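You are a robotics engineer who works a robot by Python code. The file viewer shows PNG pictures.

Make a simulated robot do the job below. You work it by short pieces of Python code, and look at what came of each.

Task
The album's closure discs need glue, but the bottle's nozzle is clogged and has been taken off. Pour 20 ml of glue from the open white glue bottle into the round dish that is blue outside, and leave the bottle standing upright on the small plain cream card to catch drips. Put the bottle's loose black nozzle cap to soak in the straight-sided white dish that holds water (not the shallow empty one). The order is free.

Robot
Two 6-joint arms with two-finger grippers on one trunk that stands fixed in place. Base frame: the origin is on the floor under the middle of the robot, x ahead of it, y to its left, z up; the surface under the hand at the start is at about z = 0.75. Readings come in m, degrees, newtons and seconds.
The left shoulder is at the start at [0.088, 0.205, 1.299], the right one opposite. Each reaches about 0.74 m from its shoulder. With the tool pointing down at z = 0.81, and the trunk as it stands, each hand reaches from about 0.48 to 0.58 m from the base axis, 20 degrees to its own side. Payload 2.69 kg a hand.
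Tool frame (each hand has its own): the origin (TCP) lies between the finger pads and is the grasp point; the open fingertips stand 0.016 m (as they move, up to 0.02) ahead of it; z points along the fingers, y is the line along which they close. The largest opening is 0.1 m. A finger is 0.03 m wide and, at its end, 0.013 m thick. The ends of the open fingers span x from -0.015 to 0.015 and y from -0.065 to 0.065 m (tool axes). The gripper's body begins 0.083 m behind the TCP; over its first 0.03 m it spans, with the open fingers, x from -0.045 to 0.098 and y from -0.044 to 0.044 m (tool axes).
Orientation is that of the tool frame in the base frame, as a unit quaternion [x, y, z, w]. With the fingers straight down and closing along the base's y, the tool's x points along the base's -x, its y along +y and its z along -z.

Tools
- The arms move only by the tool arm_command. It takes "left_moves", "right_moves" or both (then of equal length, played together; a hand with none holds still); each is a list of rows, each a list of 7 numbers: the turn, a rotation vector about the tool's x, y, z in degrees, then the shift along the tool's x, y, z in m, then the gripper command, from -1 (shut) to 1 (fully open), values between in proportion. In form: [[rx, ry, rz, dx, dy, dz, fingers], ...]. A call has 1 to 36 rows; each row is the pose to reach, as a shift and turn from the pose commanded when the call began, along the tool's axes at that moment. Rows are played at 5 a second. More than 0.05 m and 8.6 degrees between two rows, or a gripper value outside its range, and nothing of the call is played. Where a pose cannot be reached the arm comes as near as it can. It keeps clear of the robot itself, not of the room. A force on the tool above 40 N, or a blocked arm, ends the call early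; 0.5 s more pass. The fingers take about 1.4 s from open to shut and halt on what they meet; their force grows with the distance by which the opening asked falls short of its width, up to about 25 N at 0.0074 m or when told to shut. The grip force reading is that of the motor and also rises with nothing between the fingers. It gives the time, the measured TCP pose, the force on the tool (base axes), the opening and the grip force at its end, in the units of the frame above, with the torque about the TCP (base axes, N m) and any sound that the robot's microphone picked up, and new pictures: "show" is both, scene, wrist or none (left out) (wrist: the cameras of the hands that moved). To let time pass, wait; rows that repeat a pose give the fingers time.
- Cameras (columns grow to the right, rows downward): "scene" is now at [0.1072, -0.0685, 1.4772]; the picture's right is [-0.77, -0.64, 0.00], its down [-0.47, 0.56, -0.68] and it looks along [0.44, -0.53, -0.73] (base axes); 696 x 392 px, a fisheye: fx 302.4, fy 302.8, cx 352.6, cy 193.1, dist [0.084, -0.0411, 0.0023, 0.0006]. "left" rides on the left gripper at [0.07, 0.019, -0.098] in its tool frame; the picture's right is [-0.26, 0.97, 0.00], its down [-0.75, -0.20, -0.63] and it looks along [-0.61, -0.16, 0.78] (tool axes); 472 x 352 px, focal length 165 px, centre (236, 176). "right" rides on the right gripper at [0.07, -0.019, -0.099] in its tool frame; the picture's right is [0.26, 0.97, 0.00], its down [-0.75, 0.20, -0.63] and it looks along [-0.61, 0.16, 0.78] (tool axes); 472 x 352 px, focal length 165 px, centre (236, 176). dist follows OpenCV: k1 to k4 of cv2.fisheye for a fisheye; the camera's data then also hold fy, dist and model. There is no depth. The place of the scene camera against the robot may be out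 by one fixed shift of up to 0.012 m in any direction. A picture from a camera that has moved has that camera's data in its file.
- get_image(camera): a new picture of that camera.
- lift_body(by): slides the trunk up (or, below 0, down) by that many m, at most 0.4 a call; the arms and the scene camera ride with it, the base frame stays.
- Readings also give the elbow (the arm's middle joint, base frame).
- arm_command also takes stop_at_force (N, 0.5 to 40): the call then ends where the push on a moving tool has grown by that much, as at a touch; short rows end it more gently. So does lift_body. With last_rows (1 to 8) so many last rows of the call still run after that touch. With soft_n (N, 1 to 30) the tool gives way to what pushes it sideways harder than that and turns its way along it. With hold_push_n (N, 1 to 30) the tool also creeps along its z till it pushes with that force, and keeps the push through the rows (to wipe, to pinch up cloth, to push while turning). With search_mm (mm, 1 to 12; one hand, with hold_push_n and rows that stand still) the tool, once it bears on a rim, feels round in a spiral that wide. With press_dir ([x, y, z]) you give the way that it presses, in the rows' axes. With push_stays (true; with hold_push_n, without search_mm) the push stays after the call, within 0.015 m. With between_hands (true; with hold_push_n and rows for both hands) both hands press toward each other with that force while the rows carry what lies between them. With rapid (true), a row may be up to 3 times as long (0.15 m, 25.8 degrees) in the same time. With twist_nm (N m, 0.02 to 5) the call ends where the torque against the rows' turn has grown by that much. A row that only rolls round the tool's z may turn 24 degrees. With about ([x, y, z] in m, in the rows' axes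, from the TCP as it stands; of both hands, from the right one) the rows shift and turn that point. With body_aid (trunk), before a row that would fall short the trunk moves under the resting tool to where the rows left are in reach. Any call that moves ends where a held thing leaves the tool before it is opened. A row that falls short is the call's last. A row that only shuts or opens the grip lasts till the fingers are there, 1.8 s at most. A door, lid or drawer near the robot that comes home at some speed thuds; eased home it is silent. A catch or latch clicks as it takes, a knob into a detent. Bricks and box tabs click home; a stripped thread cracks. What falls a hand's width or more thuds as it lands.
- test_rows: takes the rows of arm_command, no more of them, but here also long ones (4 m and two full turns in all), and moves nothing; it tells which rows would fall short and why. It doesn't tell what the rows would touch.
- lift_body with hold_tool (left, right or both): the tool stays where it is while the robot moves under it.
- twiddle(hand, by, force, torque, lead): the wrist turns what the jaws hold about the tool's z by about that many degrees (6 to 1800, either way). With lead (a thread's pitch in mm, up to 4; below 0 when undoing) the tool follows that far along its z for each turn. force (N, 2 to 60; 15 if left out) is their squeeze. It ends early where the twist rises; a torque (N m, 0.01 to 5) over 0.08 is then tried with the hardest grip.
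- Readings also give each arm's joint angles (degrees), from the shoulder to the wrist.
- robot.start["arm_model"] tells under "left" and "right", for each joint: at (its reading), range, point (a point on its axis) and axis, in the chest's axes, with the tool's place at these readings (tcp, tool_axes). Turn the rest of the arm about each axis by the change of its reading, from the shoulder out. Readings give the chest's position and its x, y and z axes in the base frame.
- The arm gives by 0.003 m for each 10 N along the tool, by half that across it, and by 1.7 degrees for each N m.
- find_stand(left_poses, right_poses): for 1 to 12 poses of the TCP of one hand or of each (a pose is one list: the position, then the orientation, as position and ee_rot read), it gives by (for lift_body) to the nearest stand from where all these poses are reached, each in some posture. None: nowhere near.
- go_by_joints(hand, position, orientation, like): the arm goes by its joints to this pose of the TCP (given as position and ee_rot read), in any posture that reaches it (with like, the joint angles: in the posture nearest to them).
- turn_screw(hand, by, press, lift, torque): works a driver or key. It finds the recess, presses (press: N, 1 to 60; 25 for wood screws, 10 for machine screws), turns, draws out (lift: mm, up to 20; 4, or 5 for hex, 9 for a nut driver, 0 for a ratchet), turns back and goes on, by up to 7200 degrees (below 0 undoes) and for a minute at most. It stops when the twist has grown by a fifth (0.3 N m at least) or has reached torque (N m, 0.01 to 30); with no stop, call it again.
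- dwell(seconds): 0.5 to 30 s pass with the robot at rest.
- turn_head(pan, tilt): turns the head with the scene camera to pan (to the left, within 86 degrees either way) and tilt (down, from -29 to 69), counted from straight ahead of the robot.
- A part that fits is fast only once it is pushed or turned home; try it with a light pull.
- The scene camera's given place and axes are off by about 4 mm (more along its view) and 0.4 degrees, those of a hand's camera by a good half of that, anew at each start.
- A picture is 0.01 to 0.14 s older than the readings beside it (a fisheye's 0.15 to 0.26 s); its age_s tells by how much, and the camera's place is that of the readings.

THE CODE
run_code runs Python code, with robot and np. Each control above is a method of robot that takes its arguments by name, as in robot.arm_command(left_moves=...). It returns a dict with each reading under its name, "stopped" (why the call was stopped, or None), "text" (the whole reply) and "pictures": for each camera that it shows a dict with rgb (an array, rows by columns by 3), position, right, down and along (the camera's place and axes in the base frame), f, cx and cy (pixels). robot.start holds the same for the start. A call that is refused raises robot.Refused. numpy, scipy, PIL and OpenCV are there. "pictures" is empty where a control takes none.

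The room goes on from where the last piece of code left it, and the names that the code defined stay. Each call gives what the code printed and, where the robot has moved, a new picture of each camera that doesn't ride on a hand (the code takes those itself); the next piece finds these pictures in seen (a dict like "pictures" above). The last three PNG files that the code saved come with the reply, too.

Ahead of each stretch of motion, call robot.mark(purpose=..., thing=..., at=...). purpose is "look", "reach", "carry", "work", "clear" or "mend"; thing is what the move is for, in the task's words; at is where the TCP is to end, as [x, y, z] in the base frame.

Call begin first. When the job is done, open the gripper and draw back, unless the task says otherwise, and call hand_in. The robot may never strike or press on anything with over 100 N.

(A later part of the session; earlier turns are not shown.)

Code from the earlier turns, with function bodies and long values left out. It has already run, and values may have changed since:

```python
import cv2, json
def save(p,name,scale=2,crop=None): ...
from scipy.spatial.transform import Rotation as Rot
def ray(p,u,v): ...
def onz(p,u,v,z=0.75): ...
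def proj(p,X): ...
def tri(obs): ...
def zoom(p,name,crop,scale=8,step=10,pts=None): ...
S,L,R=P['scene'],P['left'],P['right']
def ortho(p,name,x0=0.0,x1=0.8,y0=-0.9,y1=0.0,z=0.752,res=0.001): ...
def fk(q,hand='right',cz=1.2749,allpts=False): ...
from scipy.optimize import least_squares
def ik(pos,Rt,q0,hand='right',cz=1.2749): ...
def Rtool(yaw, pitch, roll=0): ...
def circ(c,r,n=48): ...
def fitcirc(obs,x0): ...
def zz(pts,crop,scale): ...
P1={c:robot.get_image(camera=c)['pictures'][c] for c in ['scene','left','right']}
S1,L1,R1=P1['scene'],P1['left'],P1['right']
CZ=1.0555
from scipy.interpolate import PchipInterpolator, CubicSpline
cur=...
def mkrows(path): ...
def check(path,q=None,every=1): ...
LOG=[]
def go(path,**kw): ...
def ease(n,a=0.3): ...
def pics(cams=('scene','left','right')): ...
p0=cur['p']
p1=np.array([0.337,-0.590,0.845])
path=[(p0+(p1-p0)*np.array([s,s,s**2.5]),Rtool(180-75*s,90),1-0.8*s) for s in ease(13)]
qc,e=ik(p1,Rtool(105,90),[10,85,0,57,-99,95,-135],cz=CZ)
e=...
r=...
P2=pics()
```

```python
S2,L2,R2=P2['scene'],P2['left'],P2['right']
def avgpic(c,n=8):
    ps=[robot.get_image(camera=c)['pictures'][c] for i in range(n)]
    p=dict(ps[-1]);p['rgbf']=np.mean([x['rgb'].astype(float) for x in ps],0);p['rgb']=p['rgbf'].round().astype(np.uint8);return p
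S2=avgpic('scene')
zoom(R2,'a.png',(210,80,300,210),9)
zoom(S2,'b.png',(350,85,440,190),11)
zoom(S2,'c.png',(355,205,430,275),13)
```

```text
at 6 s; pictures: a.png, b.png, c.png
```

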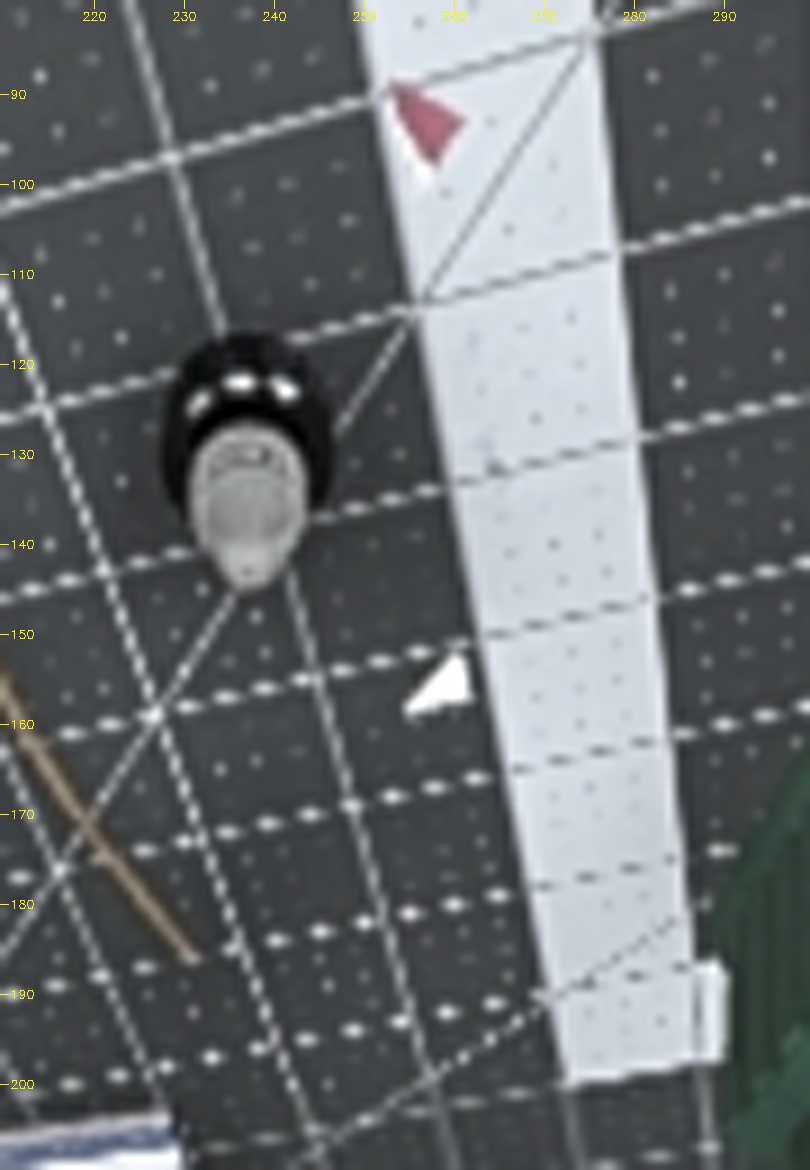

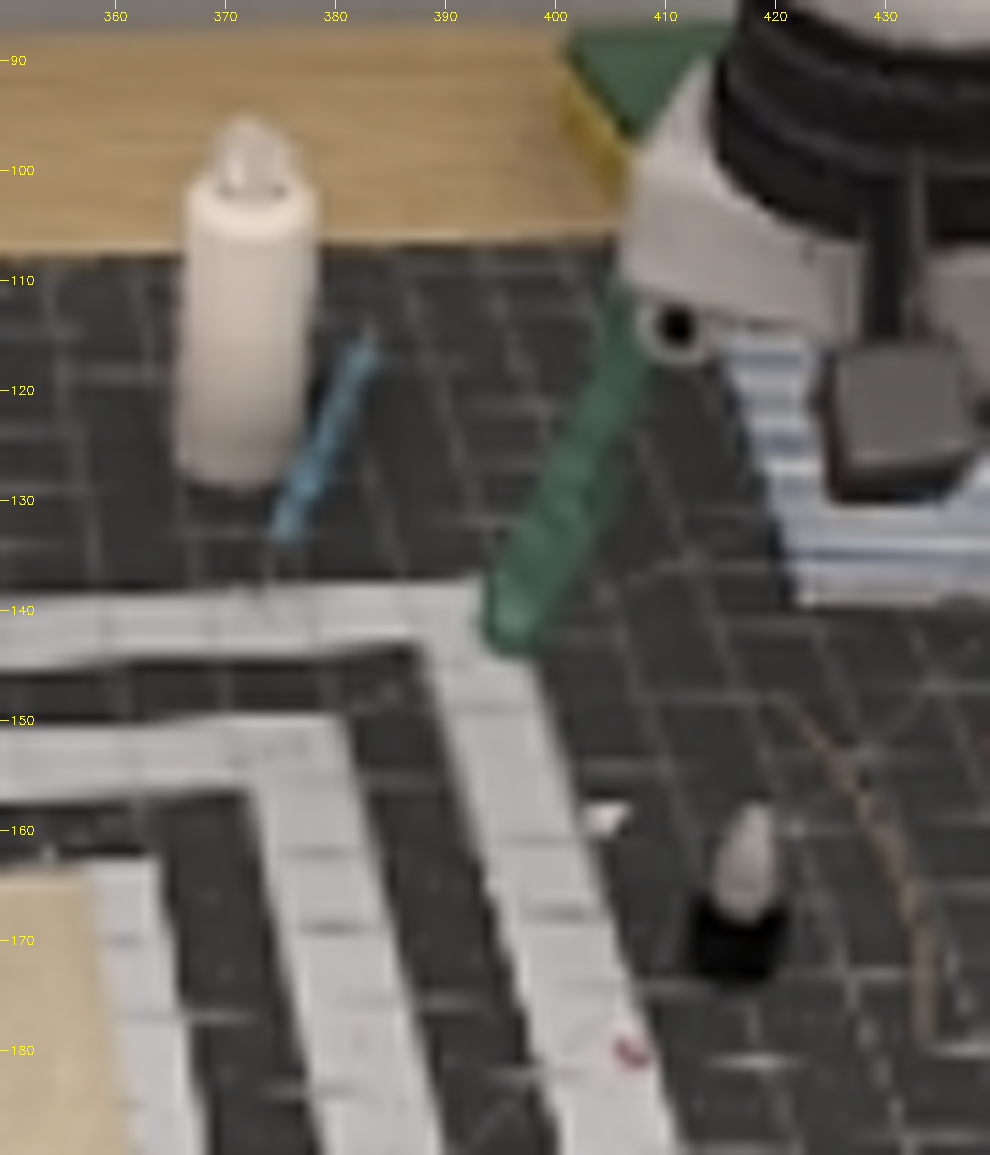

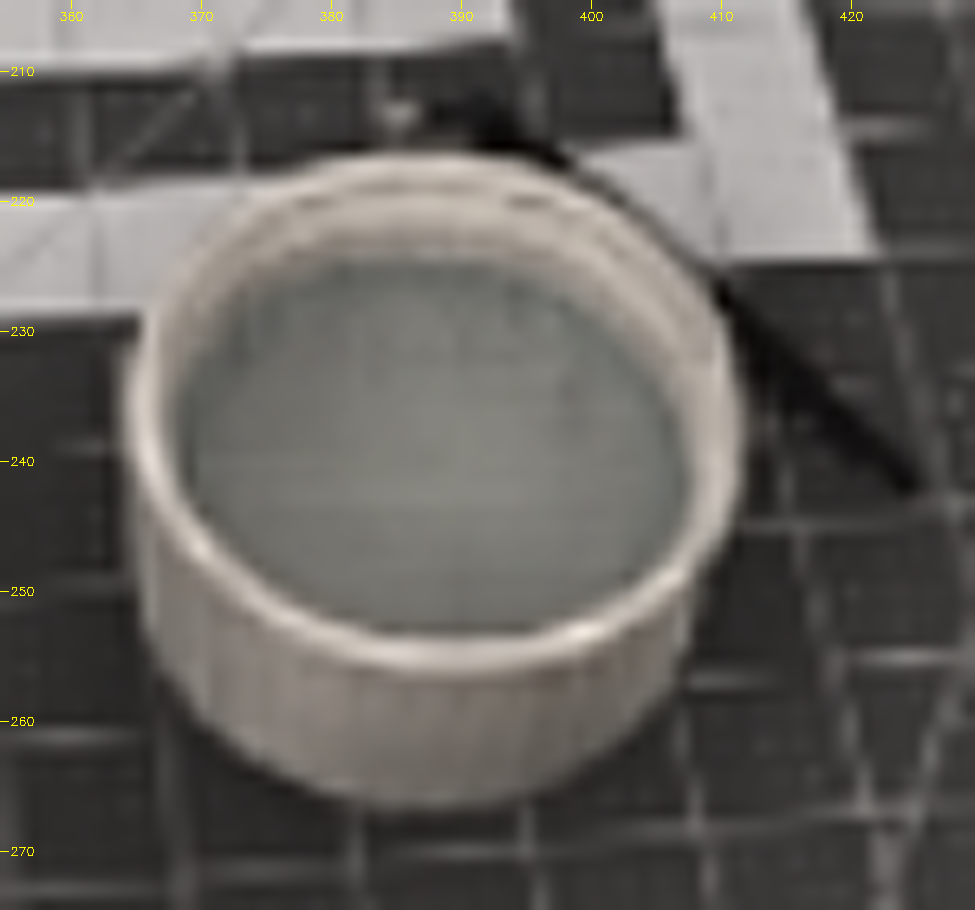

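```python
def corr(p,d):
    q=dict(p);M=np.stack([p['right'],p['down'],p['along']],1)
    q['position']=np.array(p['position'])+M@d[:3]
    M=M@Rot.from_rotvec(d[3:6]).as_matrix()
    q['right'],q['down'],q['along']=M.T;return q
def patch(p,c,h,z,res=0.0005):
    xs=c[0]+np.arange(-h,h+1)*res;ys=c[1]+np.arange(-h,h+1)*res
    Y,X=np.meshgrid(ys,xs)
    q=proj(p,np.stack([X.ravel(),Y.ravel(),np.full(X.size,z)],1)).astype(np.float32)
    H,W=p['rgb'].shape[:2]
    if q[:,0].min()<1 or q[:,1].min()<1 or q[:,0].max()>W-2 or q[:,1].max()>H-2: return None
    g=cv2.cvtColor(p['rgb'],cv2.COLOR_RGB2GRAY).astype(np.float32)
    return cv2.GaussianBlur(cv2.remap(g,q[:,0].reshape(X.shape),q[:,1].reshape(X.shape),cv2.INTER_CUBIC),(0,0),2.5)
views=[('scene',S),('scene',S2),('left',L),('left',L1),('right',R),('right',R1),('right',R2)]
CAL={k:np.zeros(6) for k in ('scene','left','right')};ZM=0.754
def bundle(views,it=2):
    global ZM
    for _ in range(it):
        V=[corr(p,CAL[k]) for k,p in views];M=[]
        for x in np.arange(.2,.7,.03):
            for y in np.arange(-.72,-.05,.03):
                if not(0.33<x*.735-y*.678<.85): continue
                big=[patch(v,(x,y),56,ZM) for v in V]
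                for i in range(len(V)):
                    for j in range(i+1,len(V)):
                        if big[i] is None or big[j] is None: continue
                        m=cv2.matchTemplate(big[j],big[i][16:-16,16:-16],cv2.TM_CCOEFF_NORMED)
                        a,b=np.unravel_index(m.argmax(),m.shape)
                        if m.max()<.9 or not(0<a<32 and 0<b<32): continue
                        Hs=-np.array([[m[a+1,b]+m[a-1,b]-2*m[a,b],(m[a+1,b+1]+m[a-1,b-1]-m[a+1,b-1]-m[a-1,b+1])/4],[0,m[a,b+1]+m[a,b-1]-2*m[a,b]]]);Hs[1,0]=Hs[0,1]
                        ev=np.linalg.eigvalsh(Hs)
                        if ev[0]<0.25*ev[1]: continue
                        dd=np.linalg.solve(Hs,[(m[a+1,b]-m[a-1,b])/2,(m[a,b+1]-m[a,b-1])/2])
                        X=np.array([x,y,ZM]);X2=X+np.array([a+dd[0]-16,b+dd[1]-16,0])*.0005
                        def camdir(v,X):
                            d=X-v['position'];return np.array([d@v['right'],d@v['down'],d@v['along']])
                        M.append((i,j,camdir(V[i],X),camdir(V[j],X2)))
        I=np.array([m[0] for m in M]);J=np.array([m[1] for m in M]);A=np.array([m[2] for m in M]);B=np.array([m[3] for m in M])
        ks=list(CAL)
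        sig=np.r_[[.007]*3,[.007]*3,[.0025]*3,[.005]*3,[.0025]*3,[.005]*3]
        def f(x):
            V=[corr(p,x[6*ks.index(k):6*ks.index(k)+6]) for k,p in views]
            O=np.array([v['position'] for v in V]);Ms=np.array([np.stack([v['right'],v['down'],v['along']],1) for v in V])
            def g(I,A):
                d=np.einsum('nij,nj->ni',Ms[I],A);return (O[I]+d*((x[18]-O[I][:,2])/d[:,2])[:,None])[:,:2]
            return np.r_[((g(I,A)-g(J,B))/.001).ravel(),2*x[:18]/sig]
        s=least_squares(f,np.r_[np.concatenate([CAL[k] for k in ks]),ZM],loss='soft_l1',x_scale=.001)
        for i,k in enumerate(ks): CAL[k]=s.x[6*i:6*i+6]
        ZM=s.x[18];print(len(M),np.median(abs(s.fun)),ZM,CAL)
bundle(views)
cS=lambda p:corr(p,CAL['scene']);cL=lambda p:corr(p,CAL['left']);cR=lambda p:corr(p,CAL['right'])
print('cap tip',tri([(cR(R),104,96),(cL(L),20,56.5),(cR(R2),237.1,142.7),(cS(S2),418.2,158.5)]))
for z in (ZM,ZM+.012):print('cap sides',onz(cR(R2),227.4,129.5,z),onz(cR(R2),246.7,129.5,z),onz(cR(R2),236.5,116.3,z))
print('white',fitcirc([(cR(R1),zz([(116,420),(200,235),(400,150),(700,265),(862,570),(790,760),(600,838)],(130,80),10)),
 (cS(S2),zz([(124,410),(420,153),(743,430),(450,675),(215,592),(680,590),(640,235)],(355,205),13))],[.266,-.365,.79,.045]))
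print('water',fitcirc([(cR(R1),zz([(232,400),(270,265),(560,732),(700,712),(790,630)],(130,80),10)),
 (cS(S2),zz([(176,430),(230,320),(420,260),(600,320),(690,460)],(355,205),13))],[.266,-.365,.78,.04]))
```

```text
576 0.7288491958750143 0.7515975432199747 {'scene': array([ 0.0003, -0.0095,  0.0058, -0.01  ,  0.0018,  0.0013]), 'left': array([-0.0068, -0.0018, -0.0008, -0.0047,  0.0087, -0.0008]), 'right': array([-0.0008, -0.0006, -0.0008, -0.0022, -0.0033,  0.0041])}
616 0.6321137035456559 0.751769747118445 {'scene': array([-0.0011, -0.0098,  0.0052, -0.01  ,  0.0022,  0.0019]), 'left': array([-0.0052, -0.001 , -0.0004, -0.0051,  0.0082, -0.0013]), 'right': array([ 0.0005, -0.0009, -0.0013, -0.0052, -0.004 ,  0.0028])}
cap tip (array([ 0.3402, -0.5944,  0.7912]), [0.0019, 0.0001, 0.0007, 0.0012])
cap sides [ 0.3321 -0.6032  0.7518] [ 0.3526 -0.5915  0.7518] [ 0.3338 -0.5837  0.7518]
cap sides [ 0.3301 -0.5983  0.7638] [ 0.3493 -0.5874  0.7638] [ 0.3317 -0.5801  0.7638]
white (array([ 0.2688, -0.3645,  0.7958,  0.045 ]), np.float64(0.00038066567070008485))
water (array([ 0.2675, -0.3644,  0.7806,  0.0381]), np.float64(0.0003672163110559364))
at 6 s; pictures: none, as the robot has not moved
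```

```python
pg=np.array([0.3398,-0.5936,0.777]);p0=cur['p']
n=8
path=[(p0+(pg-p0)*s,Rtool(105,90+22*min(1,s*1.15)),max(0.0,1-(i+1)/4)) for i,s in enumerate(ease(n,.4))]
q=check(path,every=2)
check([([.268,-.375,.835],Rtool(85,57),0),([.268,-.363,.785],Rtool(85,57),0)],q)
t=robot.test_rows(right_moves=mkrows(path))['text'];print(t)
if 'fall short' not in t:
    robot.mark(purpose='reach',thing='black nozzle cap',at=pg.tolist())
    r=go(path)
    P3=pics();save(P3['right'],'right.png',2.5);zoom(P3['scene'],'a.png',(370,90,470,200),9)
```

```text
0 [ 0.337 -0.59   0.843] [   9.   85.    0.   58.  -99.   94. -135.] 0.0 elb/wr [ 0.117 -0.497  1.035  0.336 -0.587  1.048]
2 [ 0.338 -0.591  0.825] [   2.   86.    0.   66. -101.   86. -128.] 0.0 elb/wr [ 0.103 -0.499  1.035  0.331 -0.566  1.028]
4 [ 0.339 -0.593  0.797] [  -4.   85.    0.   76. -110.   77. -117.] 0.0 elb/wr [ 0.09  -0.499  1.028  0.323 -0.532  0.992]
6 [ 0.34  -0.593  0.779] [  -4.   82.    0.   80. -117.   75. -113.] 0.0 elb/wr [ 0.087 -0.498  1.015  0.32  -0.519  0.969]
7 [ 0.34  -0.594  0.777] [  -4.   82.    0.   79. -118.   75. -113.] 0.0 elb/wr [ 0.087 -0.498  1.013  0.32  -0.519  0.967]
0 [ 0.268 -0.375  0.835] [ -37.  102.    0.   98.  -41.   62. -111.] 0.0156 elb/wr [ 0.064 -0.496  1.106  0.277 -0.49   0.997]
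1 [ 0.268 -0.363  0.785] [ -29.   85.    0.  100.  -61.   65. -100.] 0.0 elb/wr [ 0.034 -0.498  1.034  0.258 -0.474  0.957]
rows 8 max step 0.0141 5.24
every row is in reach
rows 8 max step 0.0141 5.24
time_s: 7.6
right_position: [0.3387, -0.5935, 0.7772]
right_ee_rot: [0.598, 0.778, -0.116, 0.154]
right_contact_force: [0.7, 0.4, -0.5]
right_torque: [0.03, -0.01, -0.02]
right_grip_width: 0.0495
right_finger_force: 0.0
right_joint angles: [-4.1, 81.7, 0.0, 79.4, -117.9, 75.1, -113.0]
right_elbow: [0.0887, -0.4959, 1.0087]
right joints allow a turn about the tool's z of: [280.0, -50.0]
chest position: [0.0003, -0.0006, 1.0559]
stopped None err [-0.0011  0.0001  0.0002] [-0.1758 -0.231   0.1286]
at 8 s; pictures: scene, right.png, a.png
```

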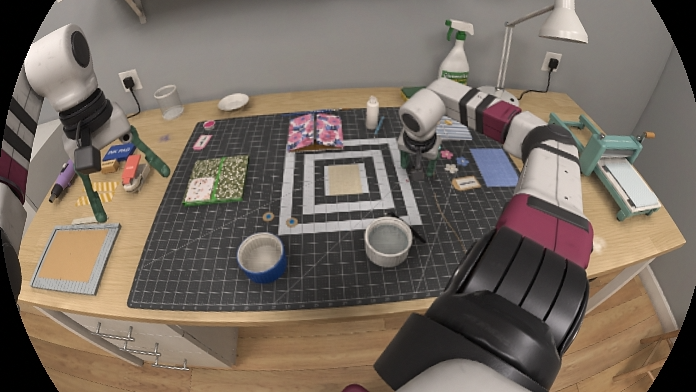

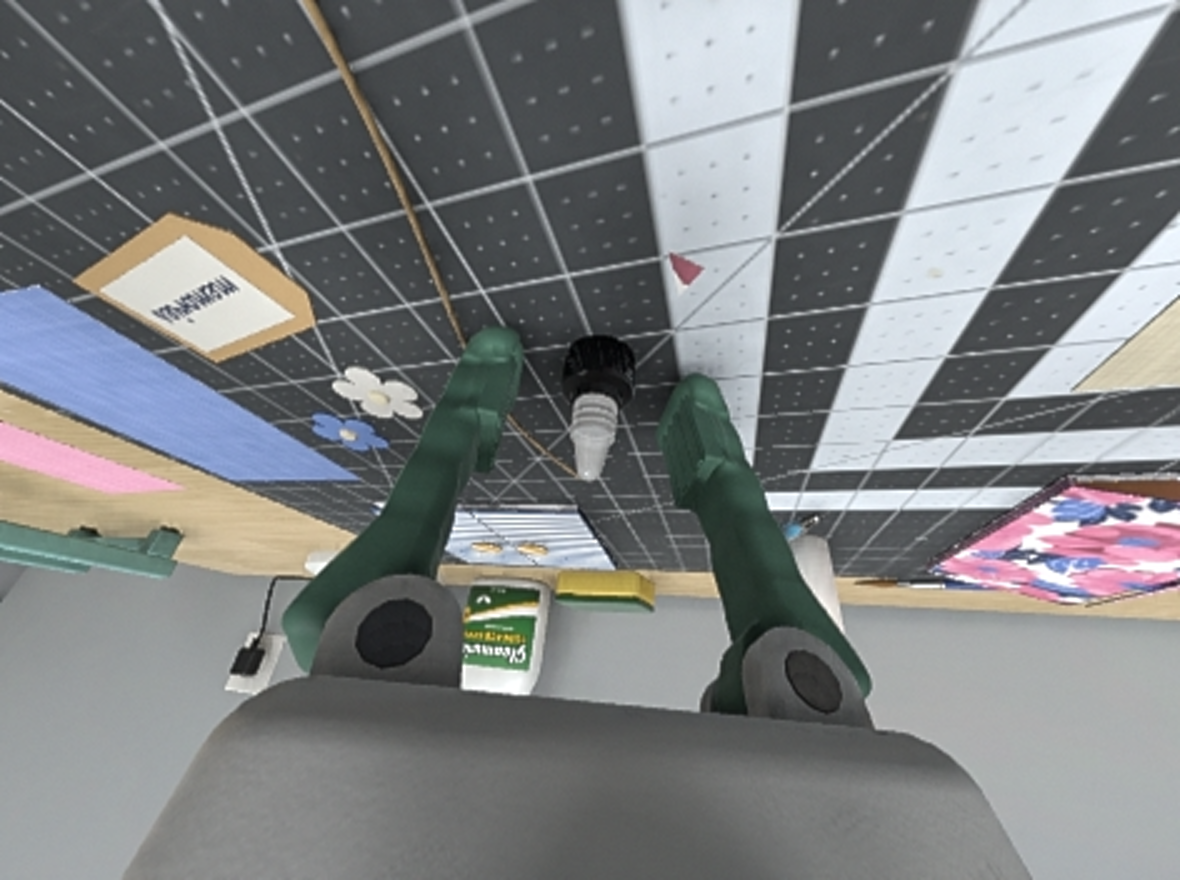

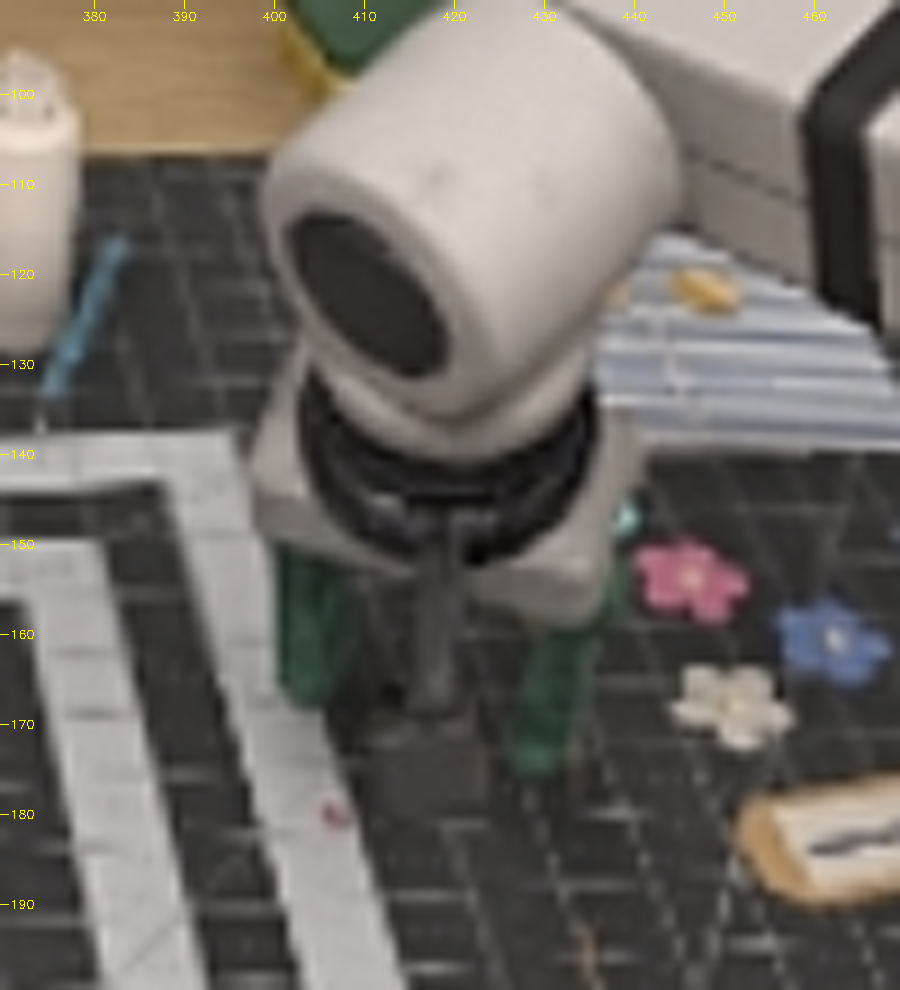

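```python
R3=P3['right']
print('cap tip',tri([(cR(R2),237.1,142.7),(cR(R3),588/2.5-.3,474/2.5-.3)]),'red',tri([(cR(R2),253,88.5),(cR(R3),668/2.5-.3,252/2.5-.3)]),tri([(cR(R2),261.3,93),(cR(R3),704/2.5-.3,269/2.5-.3),(cR(R1),64.7,136.3)]))
r=go([(cur['p'],cur['R'],-0.7)])
P4=pics();save(P4['right'],'right.png',2.5)
for yaw in (95,105,115,125):
    print(yaw);check([([.285,-.42,.83],Rtool(yaw,62),0),([.27,-.372,.825],Rtool(yaw,57),0),([.268,-.363,.785],Rtool(yaw,57),0)])
```

```text
cap tip (array([ 0.34  , -0.5938,  0.7936]), [0.0002, 0.0002]) red (array([ 0.3333, -0.5497,  0.7552]), [0.0005, 0.0005]) (array([ 0.3446, -0.55  ,  0.7507]), [0.0007, 0.0014, 0.001])
rows 1 max step 0 0
time_s: 8.8
right_position: [0.3388, -0.5937, 0.7769]
right_ee_rot: [0.598, 0.778, -0.116, 0.154]
right_contact_force: [0.3, 0.0, 0.6]
right_mean force: [-0.04, -0.4, 0.04]
right_torque: [0.01, 0.02, 0.03]
right_grip_width: 0.0257
right_finger_force: 24.3
right_joint angles: [-4.1, 81.6, 0.0, 79.3, -117.9, 75.1, -113.2]
right_elbow: [0.0887, -0.4959, 1.0087]
right joints allow a turn about the tool's z of: [280.0, -50.0]
chest position: [0.0003, -0.0005, 1.0559]
stopped None err [-0.001  -0.0001 -0.0001] [-0.1758 -0.231   0.1286]
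95
0 [ 0.285 -0.42   0.83 ] [ -22.   93.    0.   88.  -57.   78. -112.] 0.0 elb/wr [ 0.063 -0.501  1.068  0.293 -0.516  1.011]
1 [ 0.27  -0.372  0.825] [ -29.   95.    0.   98.  -51.   69. -111.] 0.0 elb/wr [ 0.056 -0.5    1.08   0.28  -0.483  0.997]
2 [ 0.268 -0.363  0.785] [ -20.   80.    0.   96.  -68.   78. -104.] 0.0 elb/wr [ 0.045 -0.495  1.003  0.278 -0.474  0.957]
105
0 [ 0.285 -0.42   0.83 ] [ -11.   86.    0.   85.  -67.   91. -116.] 0.0 elb/wr [ 0.074 -0.5    1.033  0.31  -0.513  1.011]
1 [ 0.27  -0.372  0.825] [ -15.   85.    0.   94.  -64.   86. -110.] 0.0 elb/wr [ 0.064 -0.5    1.027  0.299 -0.48   0.997]
2 [ 0.268 -0.363  0.785] [ -12.   75.    0.   93.  -74.   89. -109.] 0.0 elb/wr [ 0.061 -0.491  0.978  0.297 -0.471  0.957]
115
0 [ 0.285 -0.42   0.83 ] [  -4.   81.    0.   83.  -74.  101. -122.] 0.0 elb/wr [ 0.088 -0.497  1.011  0.326 -0.507  1.011]
1 [ 0.27  -0.372  0.825] [  -6.   79.    0.   92.  -71.   98. -114.] 0.0 elb/wr [ 0.081 -0.495  0.997  0.317 -0.473  0.997]
2 [ 0.268 -0.363  0.785] [  -6.   71.    0.   91.  -79.   99. -115.] 0.0 elb/wr [ 0.079 -0.485  0.959  0.315 -0.464  0.957]
125
0 [ 0.285 -0.42   0.83 ] [   2.   78.    0.   82.  -81.  109. -129.] 0.0 elb/wr [ 0.103 -0.493  0.996  0.34  -0.499  1.011]
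1 [ 0.27  -0.372  0.825] [   0.   74.    0.   90.  -78.  108. -120.] 0.0 elb/wr [ 0.099 -0.489  0.976  0.334 -0.463  0.997]
2 [ 0.268 -0.363  0.785] [  -0.   67.    0.   90.  -85.  108. -121.] 0.0 elb/wr [ 0.096 -0.477  0.944  0.332 -0.454  0.957]
at 9 s; pictures: scene, right.png
```

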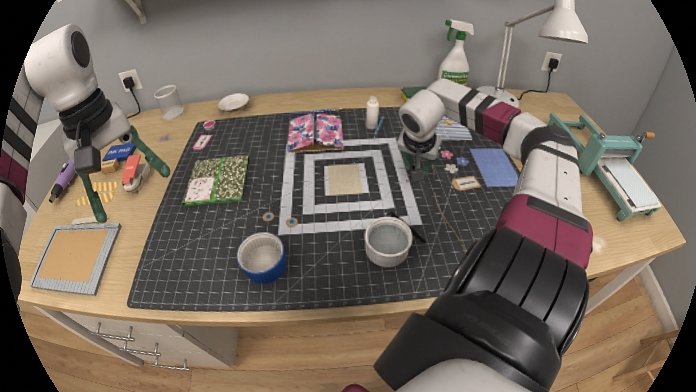

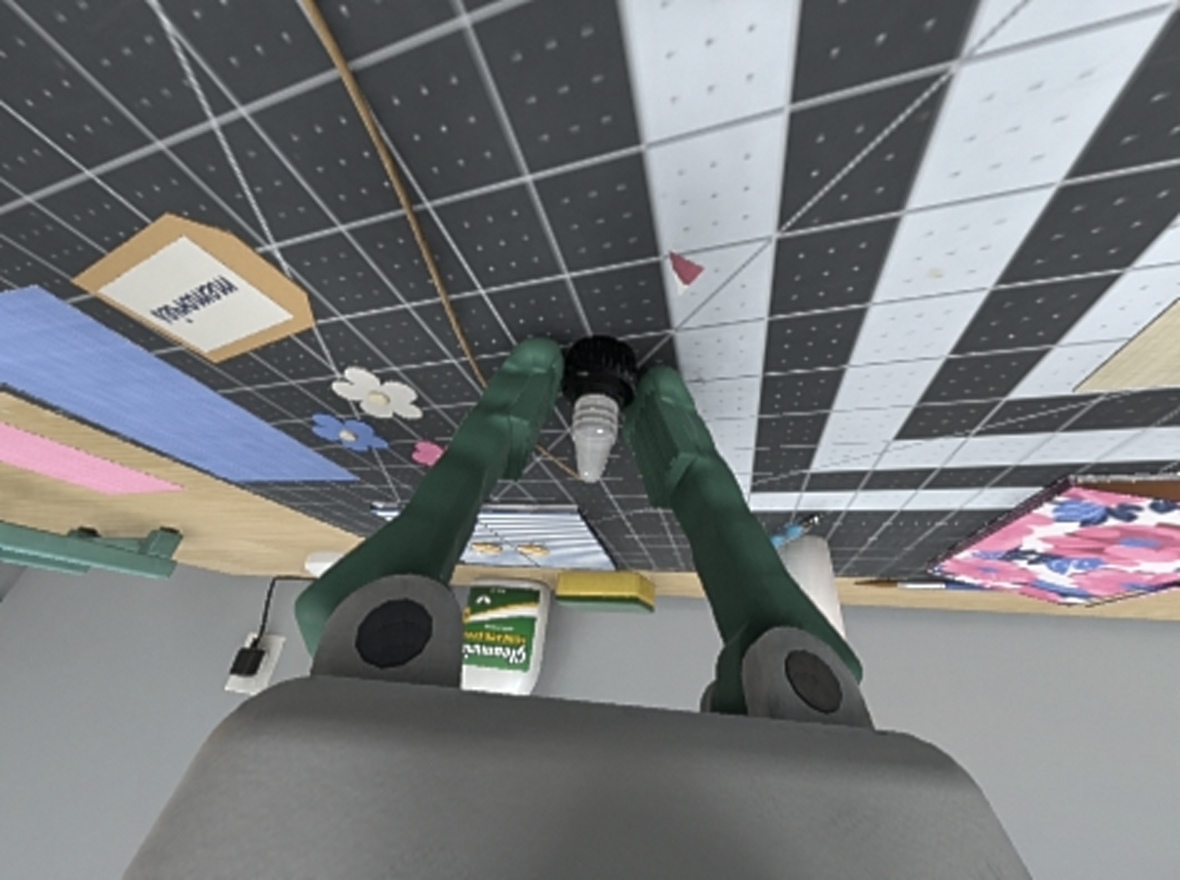

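```python
def spline(keys,n,a=0.3,ts=None):
    K=np.array(keys,float)
    if ts is None:
        d=np.linalg.norm(np.diff(K[:,:3],axis=0),axis=1);ts=np.r_[0,np.cumsum(d)]/d.sum()
    f=PchipInterpolator(ts,K)
    return f(ease(n,a))
K=spline([[*cur['p'],105,112],[.339,-.575,.812,106,102],[.312,-.48,.834,109,78],[.277,-.388,.833,110,61],[.2700,-.3665,.820,110,57]],12,ts=[0,.17,.55,.88,1])
path=[(k[:3],Rtool(k[3],k[4]),-0.7) for k in K]
check(path)
t=robot.test_rows(right_moves=mkrows(path))['text'];print(t)
if 'fall short' not in t:
    robot.mark(purpose='carry',thing='black nozzle cap',at=[0.268,-0.363,0.785])
    r=go(path)
    P5=pics();save(P5['right'],'right.png',2.5);zoom(P5['scene'],'a.png',(340,170,450,280),9)
```

```text
0 [ 0.34  -0.592  0.781] [  -4.   82.    0.   79. -116.   76. -114.] 0.0 elb/wr [ 0.088 -0.498  1.016  0.321 -0.521  0.972]
1 [ 0.34  -0.588  0.793] [  -4.   84.    0.   78. -111.   77. -116.] 0.0 elb/wr [ 0.09  -0.499  1.025  0.323 -0.526  0.988]
2 [ 0.339 -0.578  0.81 ] [  -3.   86.    0.   76. -105.   80. -119.] 0.0 elb/wr [ 0.093 -0.5    1.035  0.326 -0.533  1.009]
3 [ 0.336 -0.558  0.82 ] [  -1.   87.    0.   74.  -98.   85. -122.] 0.0 elb/wr [ 0.096 -0.5    1.039  0.33  -0.537  1.024]
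4 [ 0.327 -0.527  0.829] [  -2.   88.    0.   76.  -91.   89. -123.] 0.0 elb/wr [ 0.094 -0.5    1.043  0.329 -0.533  1.034]
5 [ 0.316 -0.494  0.834] [  -4.   88.    0.   78.  -84.   91. -122.] 0.0 elb/wr [ 0.091 -0.5    1.044  0.327 -0.524  1.036]
6 [ 0.305 -0.461  0.834] [  -5.   87.    0.   82.  -78.   92. -120.] 0.0 elb/wr [ 0.087 -0.5    1.041  0.324 -0.514  1.031]
7 [ 0.291 -0.425  0.834] [  -8.   87.    0.   87.  -72.   92. -117.] 0.0 elb/wr [ 0.081 -0.5    1.038  0.318 -0.499  1.023]
8 [ 0.279 -0.394  0.833] [ -10.   86.    0.   91.  -68.   91. -114.] 0.0 elb/wr [ 0.075 -0.5    1.032  0.312 -0.484  1.014]
9 [ 0.273 -0.377  0.829] [ -10.   83.    0.   93.  -68.   92. -112.] 0.0 elb/wr [ 0.073 -0.499  1.02   0.31  -0.477  1.005]
10 [ 0.271 -0.369  0.822] [ -10.   81.    0.   94.  -69.   93. -111.] 0.0 elb/wr [ 0.072 -0.497  1.007  0.309 -0.473  0.995]
11 [ 0.27  -0.366  0.82 ] [ -10.   80.    0.   94.  -69.   93. -111.] 0.0 elb/wr [ 0.072 -0.496  1.003  0.308 -0.471  0.992]
rows 12 max step 0.0383 7.85
every row is in reach
rows 12 max step 0.0383 7.85
time_s: 11.6
right_position: [0.271, -0.369, 0.8185]
right_ee_rot: [0.549, 0.786, 0.161, -0.233]
right_contact_force: [-0.5, 0.1, 0.5]
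right_torque: [-0.01, -0.01, -0.01]
right_grip_width: 0.0257
right_finger_force: 24.1
right_joint angles: [-9.1, 79.5, 0.0, 93.2, -70.1, 93.7, -111.0]
right_elbow: [0.0737, -0.4966, 1.0017]
right joints allow a turn about the tool's z of: [280.0, -60.0]
chest position: [0.0003, -0.0004, 1.0559]
stopped None err [ 0.001  -0.0025 -0.0015] [ 0.2298 -0.0863 -0.0654]
at 12 s; pictures: scene, right.png, a.png
```

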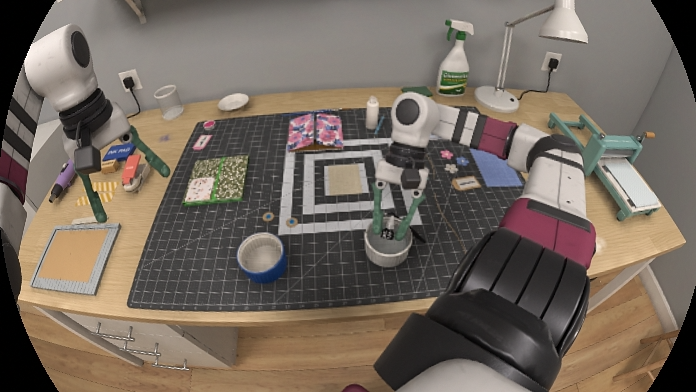

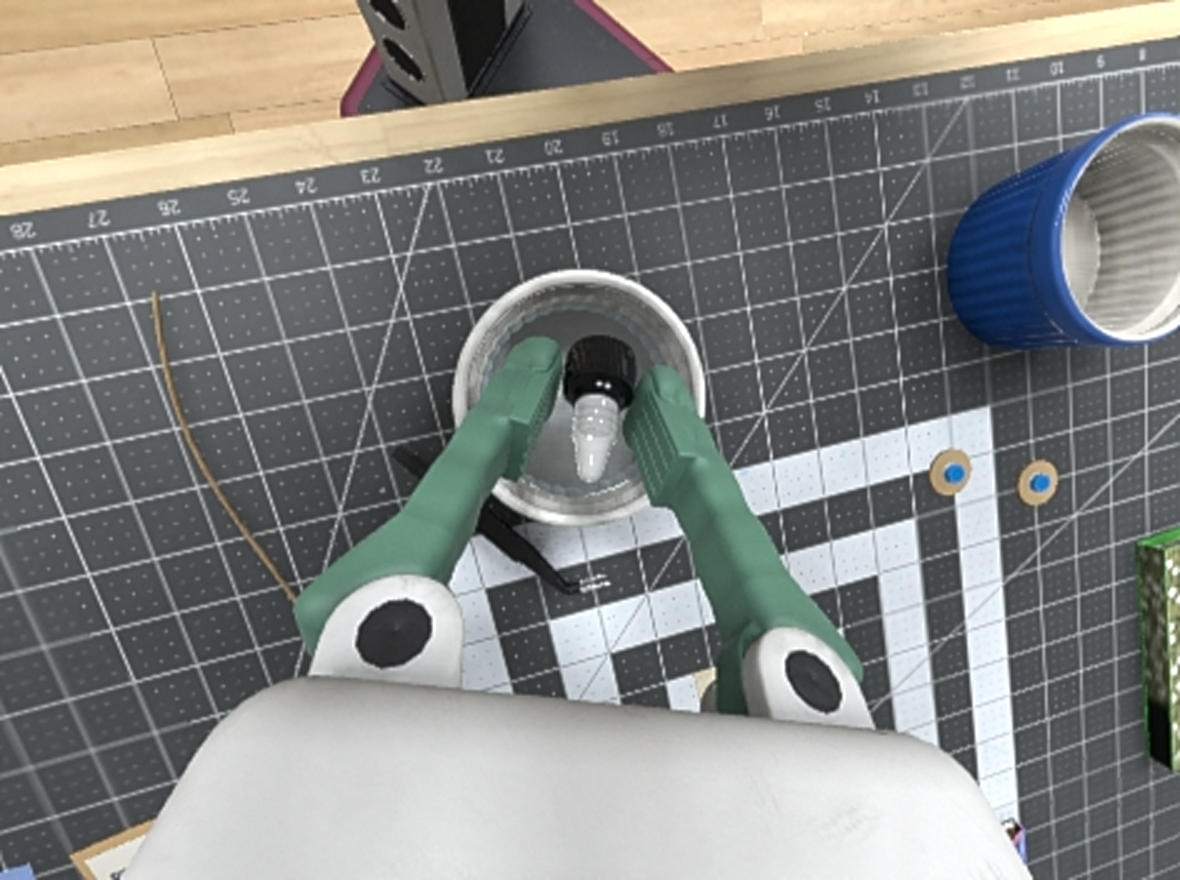

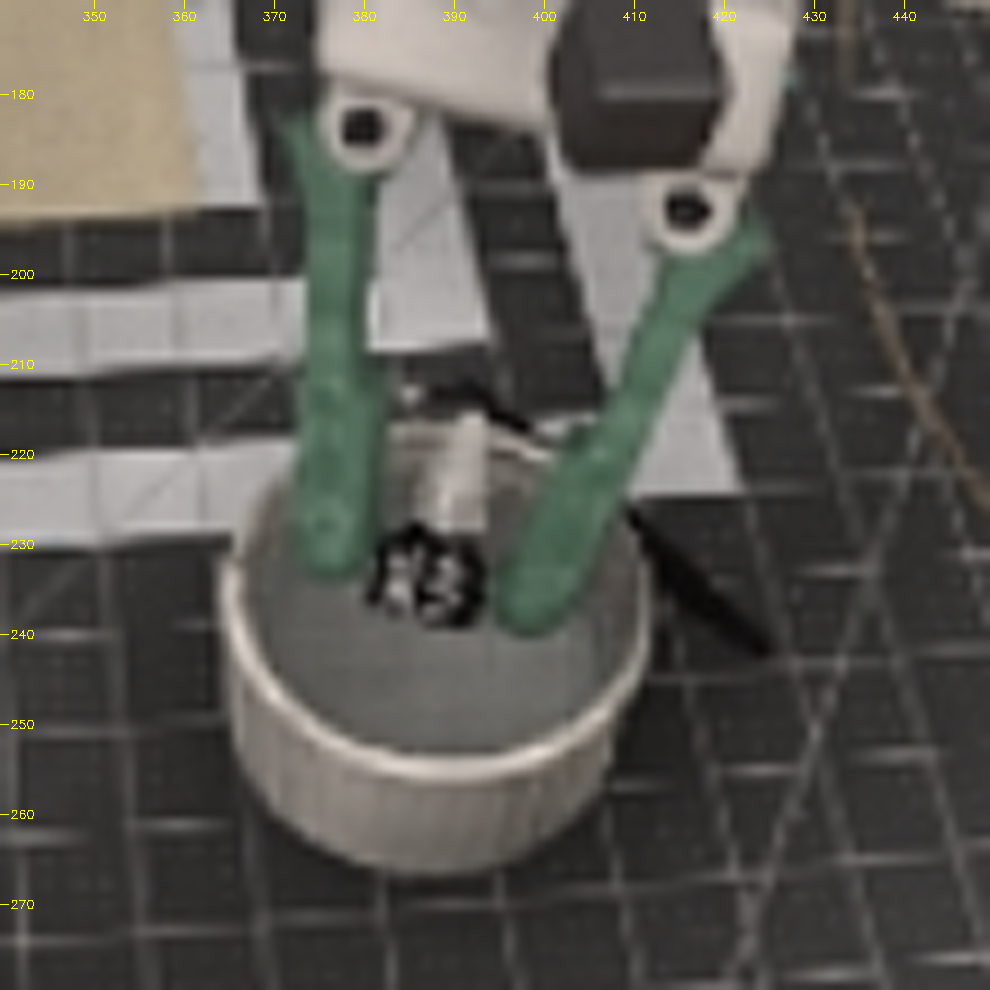

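```python
R5=P5['right']
pts=zz([(452,405),(580,268),(706,400),(575,526),(490,308),(670,303)],(0,0),2.5)
print(fitcirc([(cR(R5),pts),(cR(R1),zz([(116,420),(200,235),(400,150),(700,265),(862,570),(790,760),(600,838)],(130,80),10))],[.266,-.365,.79,.045]))
X=np.array([onz(cR(R5),*p,0.7955) for p in pts]);s=least_squares(lambda x:np.hypot(*(X[:,:2]-x[:2]).T)-x[2],[.27,-.36,.045]);print(s.x,s.fun)
print(R5['position'],np.array(r['right_position'])+Rot.from_quat(r['right_ee_rot']).as_matrix()@[0.07,-0.019,-0.099])
```

```text
(array([ 0.2677, -0.3637,  0.7981,  0.0442]), np.float64(0.0004982816943894589))
[ 0.2682 -0.3631  0.0448] [ 0.0003  0.     -0.0005  0.0001 -0.0005  0.0006]
[ 0.2514 -0.3698  0.9378] [ 0.2518 -0.3708  0.9397]
at 12 s; pictures: none, as the robot has not moved
```

```python
p0=cur['p'];pd=np.array([0.2668,-0.3603,0.7865])
path=[(p0+(pd-p0)*np.array([min(1,2*s),min(1,2*s),s]),cur['R'],-0.7) for s in np.arange(1,8)/7]
r=go(path,stop_at_force=3)
P6=pics();save(P6['right'],'right.png',2.5);zoom(P6['scene'],'a.png',(340,170,450,280),9)
```

```text
rows 7 max step 0.0052 0
time_s: 13.4
right_position: [0.2669, -0.3598, 0.7857]
right_ee_rot: [0.549, 0.787, 0.161, -0.233]
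right_contact_force: [-0.1, 0.0, -0.8]
right_torque: [0.03, 0.0, -0.02]
right_grip_width: 0.0257
right_finger_force: 24.2
right_joint angles: [-9.0, 73.0, 0.0, 93.1, -76.5, 94.2, -110.8]
right_elbow: [0.0677, -0.4882, 0.9733]
right joints allow a turn about the tool's z of: [280.0, -60.0]
chest position: [0.0002, -0.0004, 1.0559]
stopped None err [ 0.0001  0.0005 -0.0008] [ 0.2482 -0.1129 -0.1284]
at 13 s; pictures: scene, right.png, a.png
```

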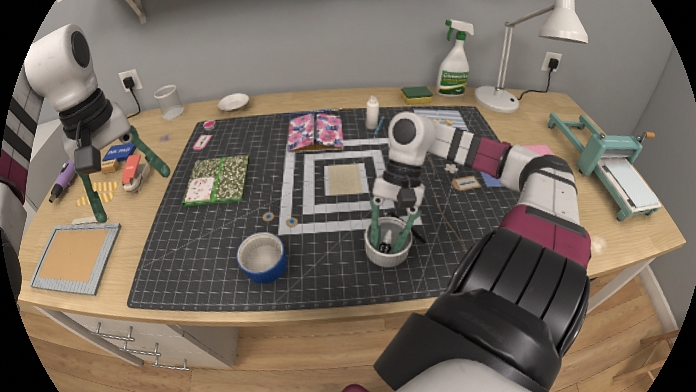

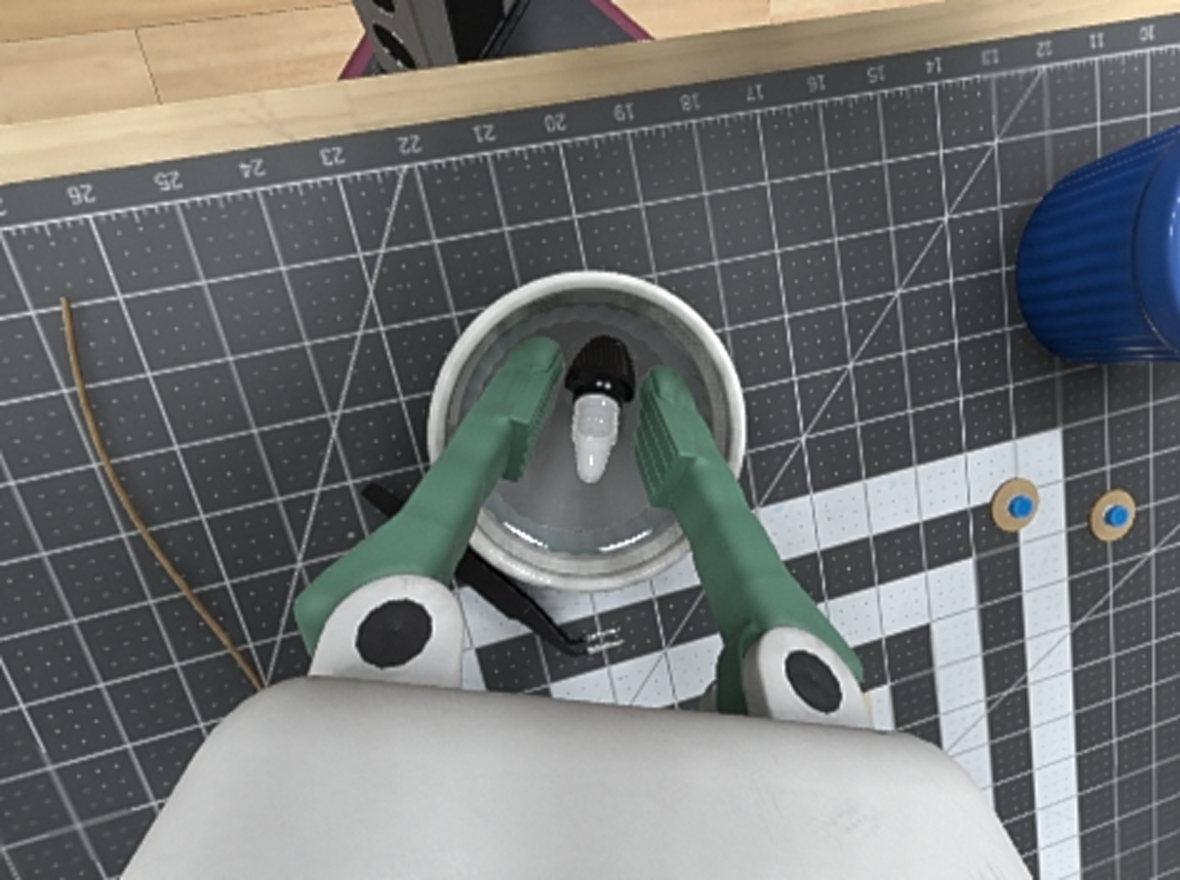

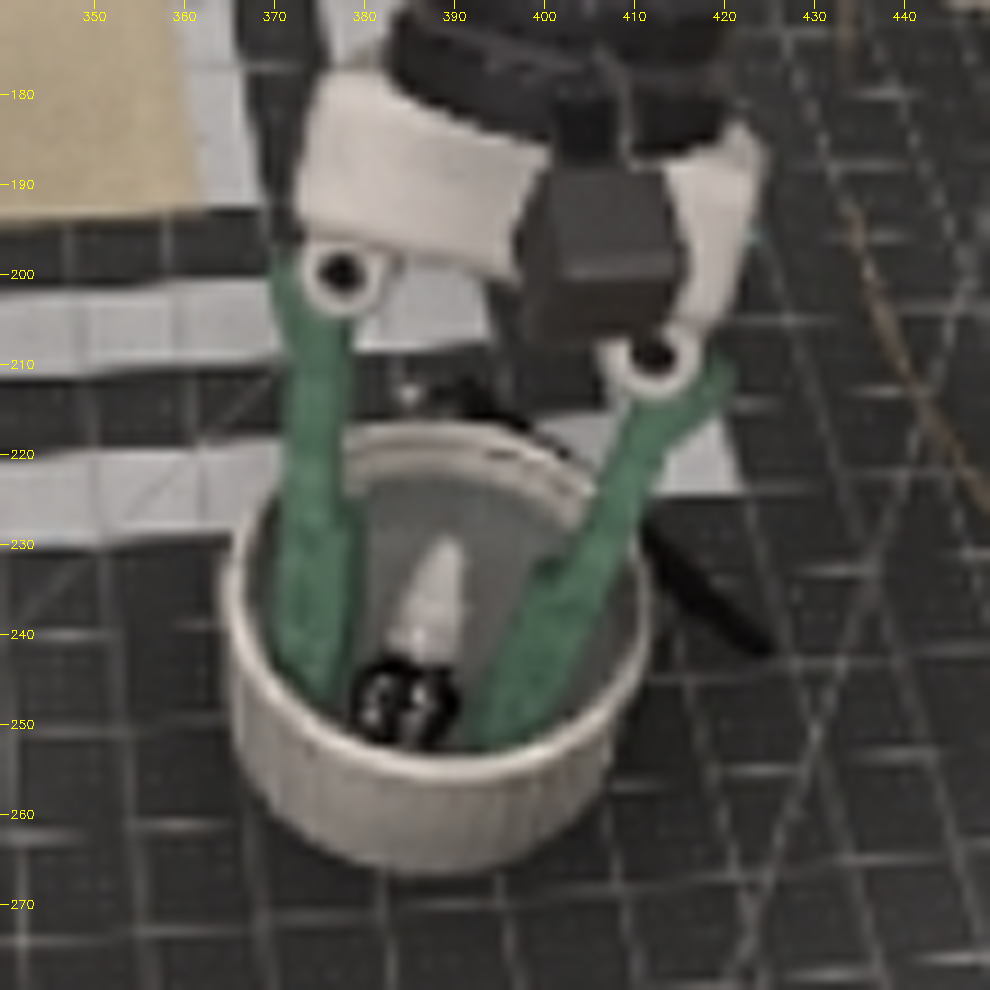

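```python
robot.mark(purpose='clear',thing='black nozzle cap',at=[0.272,-0.375,0.828])
r=go([(cur['p'],cur['R'],-0.34)])
P7=pics();save(P7['right'],'right.png',2.5);zoom(P7['scene'],'a.png',(340,170,450,280),9)
print('bottle top',tri([(cR(R),76.5,169.5),(cL(L),52,142.5),(cS(S2),372.6,97.5)]))
print('base',onz(cS(S2),365.3,125.5,ZM),onz(cS(S2),376.7,125.8,ZM),onz(cS(S2),371,129.2,ZM))
print('shoulder',onz(cS(S2),366.3,103.5,.828),onz(cS(S2),378.6,103.8,.828))
```

```text
rows 1 max step 0 0
time_s: 14.2
right_position: [0.2671, -0.36, 0.7855]
right_ee_rot: [0.549, 0.786, 0.161, -0.234]
right_contact_force: [0.0, 0.8, -0.3]
right_mean force: [-0.4, 0.07, -0.05]
right_torque: [0.01, 0.0, 0.02]
right_grip_width: 0.0333
right_finger_force: 0.1
right_joint angles: [-8.9, 73.0, 0.0, 93.0, -76.5, 94.2, -110.8]
right_elbow: [0.0692, -0.4868, 0.9679]
right joints allow a turn about the tool's z of: [280.0, -60.0]
chest position: [0.0002, -0.0005, 1.0559]
stopped None err [ 0.0003  0.0003 -0.001 ] [ 0.2927  0.0037 -0.0467]
bottle top (array([ 0.5446, -0.6784,  0.8426]), [0.0003, 0.0016, 0.0019])
base [ 0.5565 -0.6666  0.7518] [ 0.5301 -0.687   0.7518] [ 0.5325 -0.6624  0.7518]
shoulder [ 0.554  -0.6644  0.828 ] [ 0.5272 -0.6854  0.828 ]
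at 14 s; pictures: scene, right.png, a.png
```

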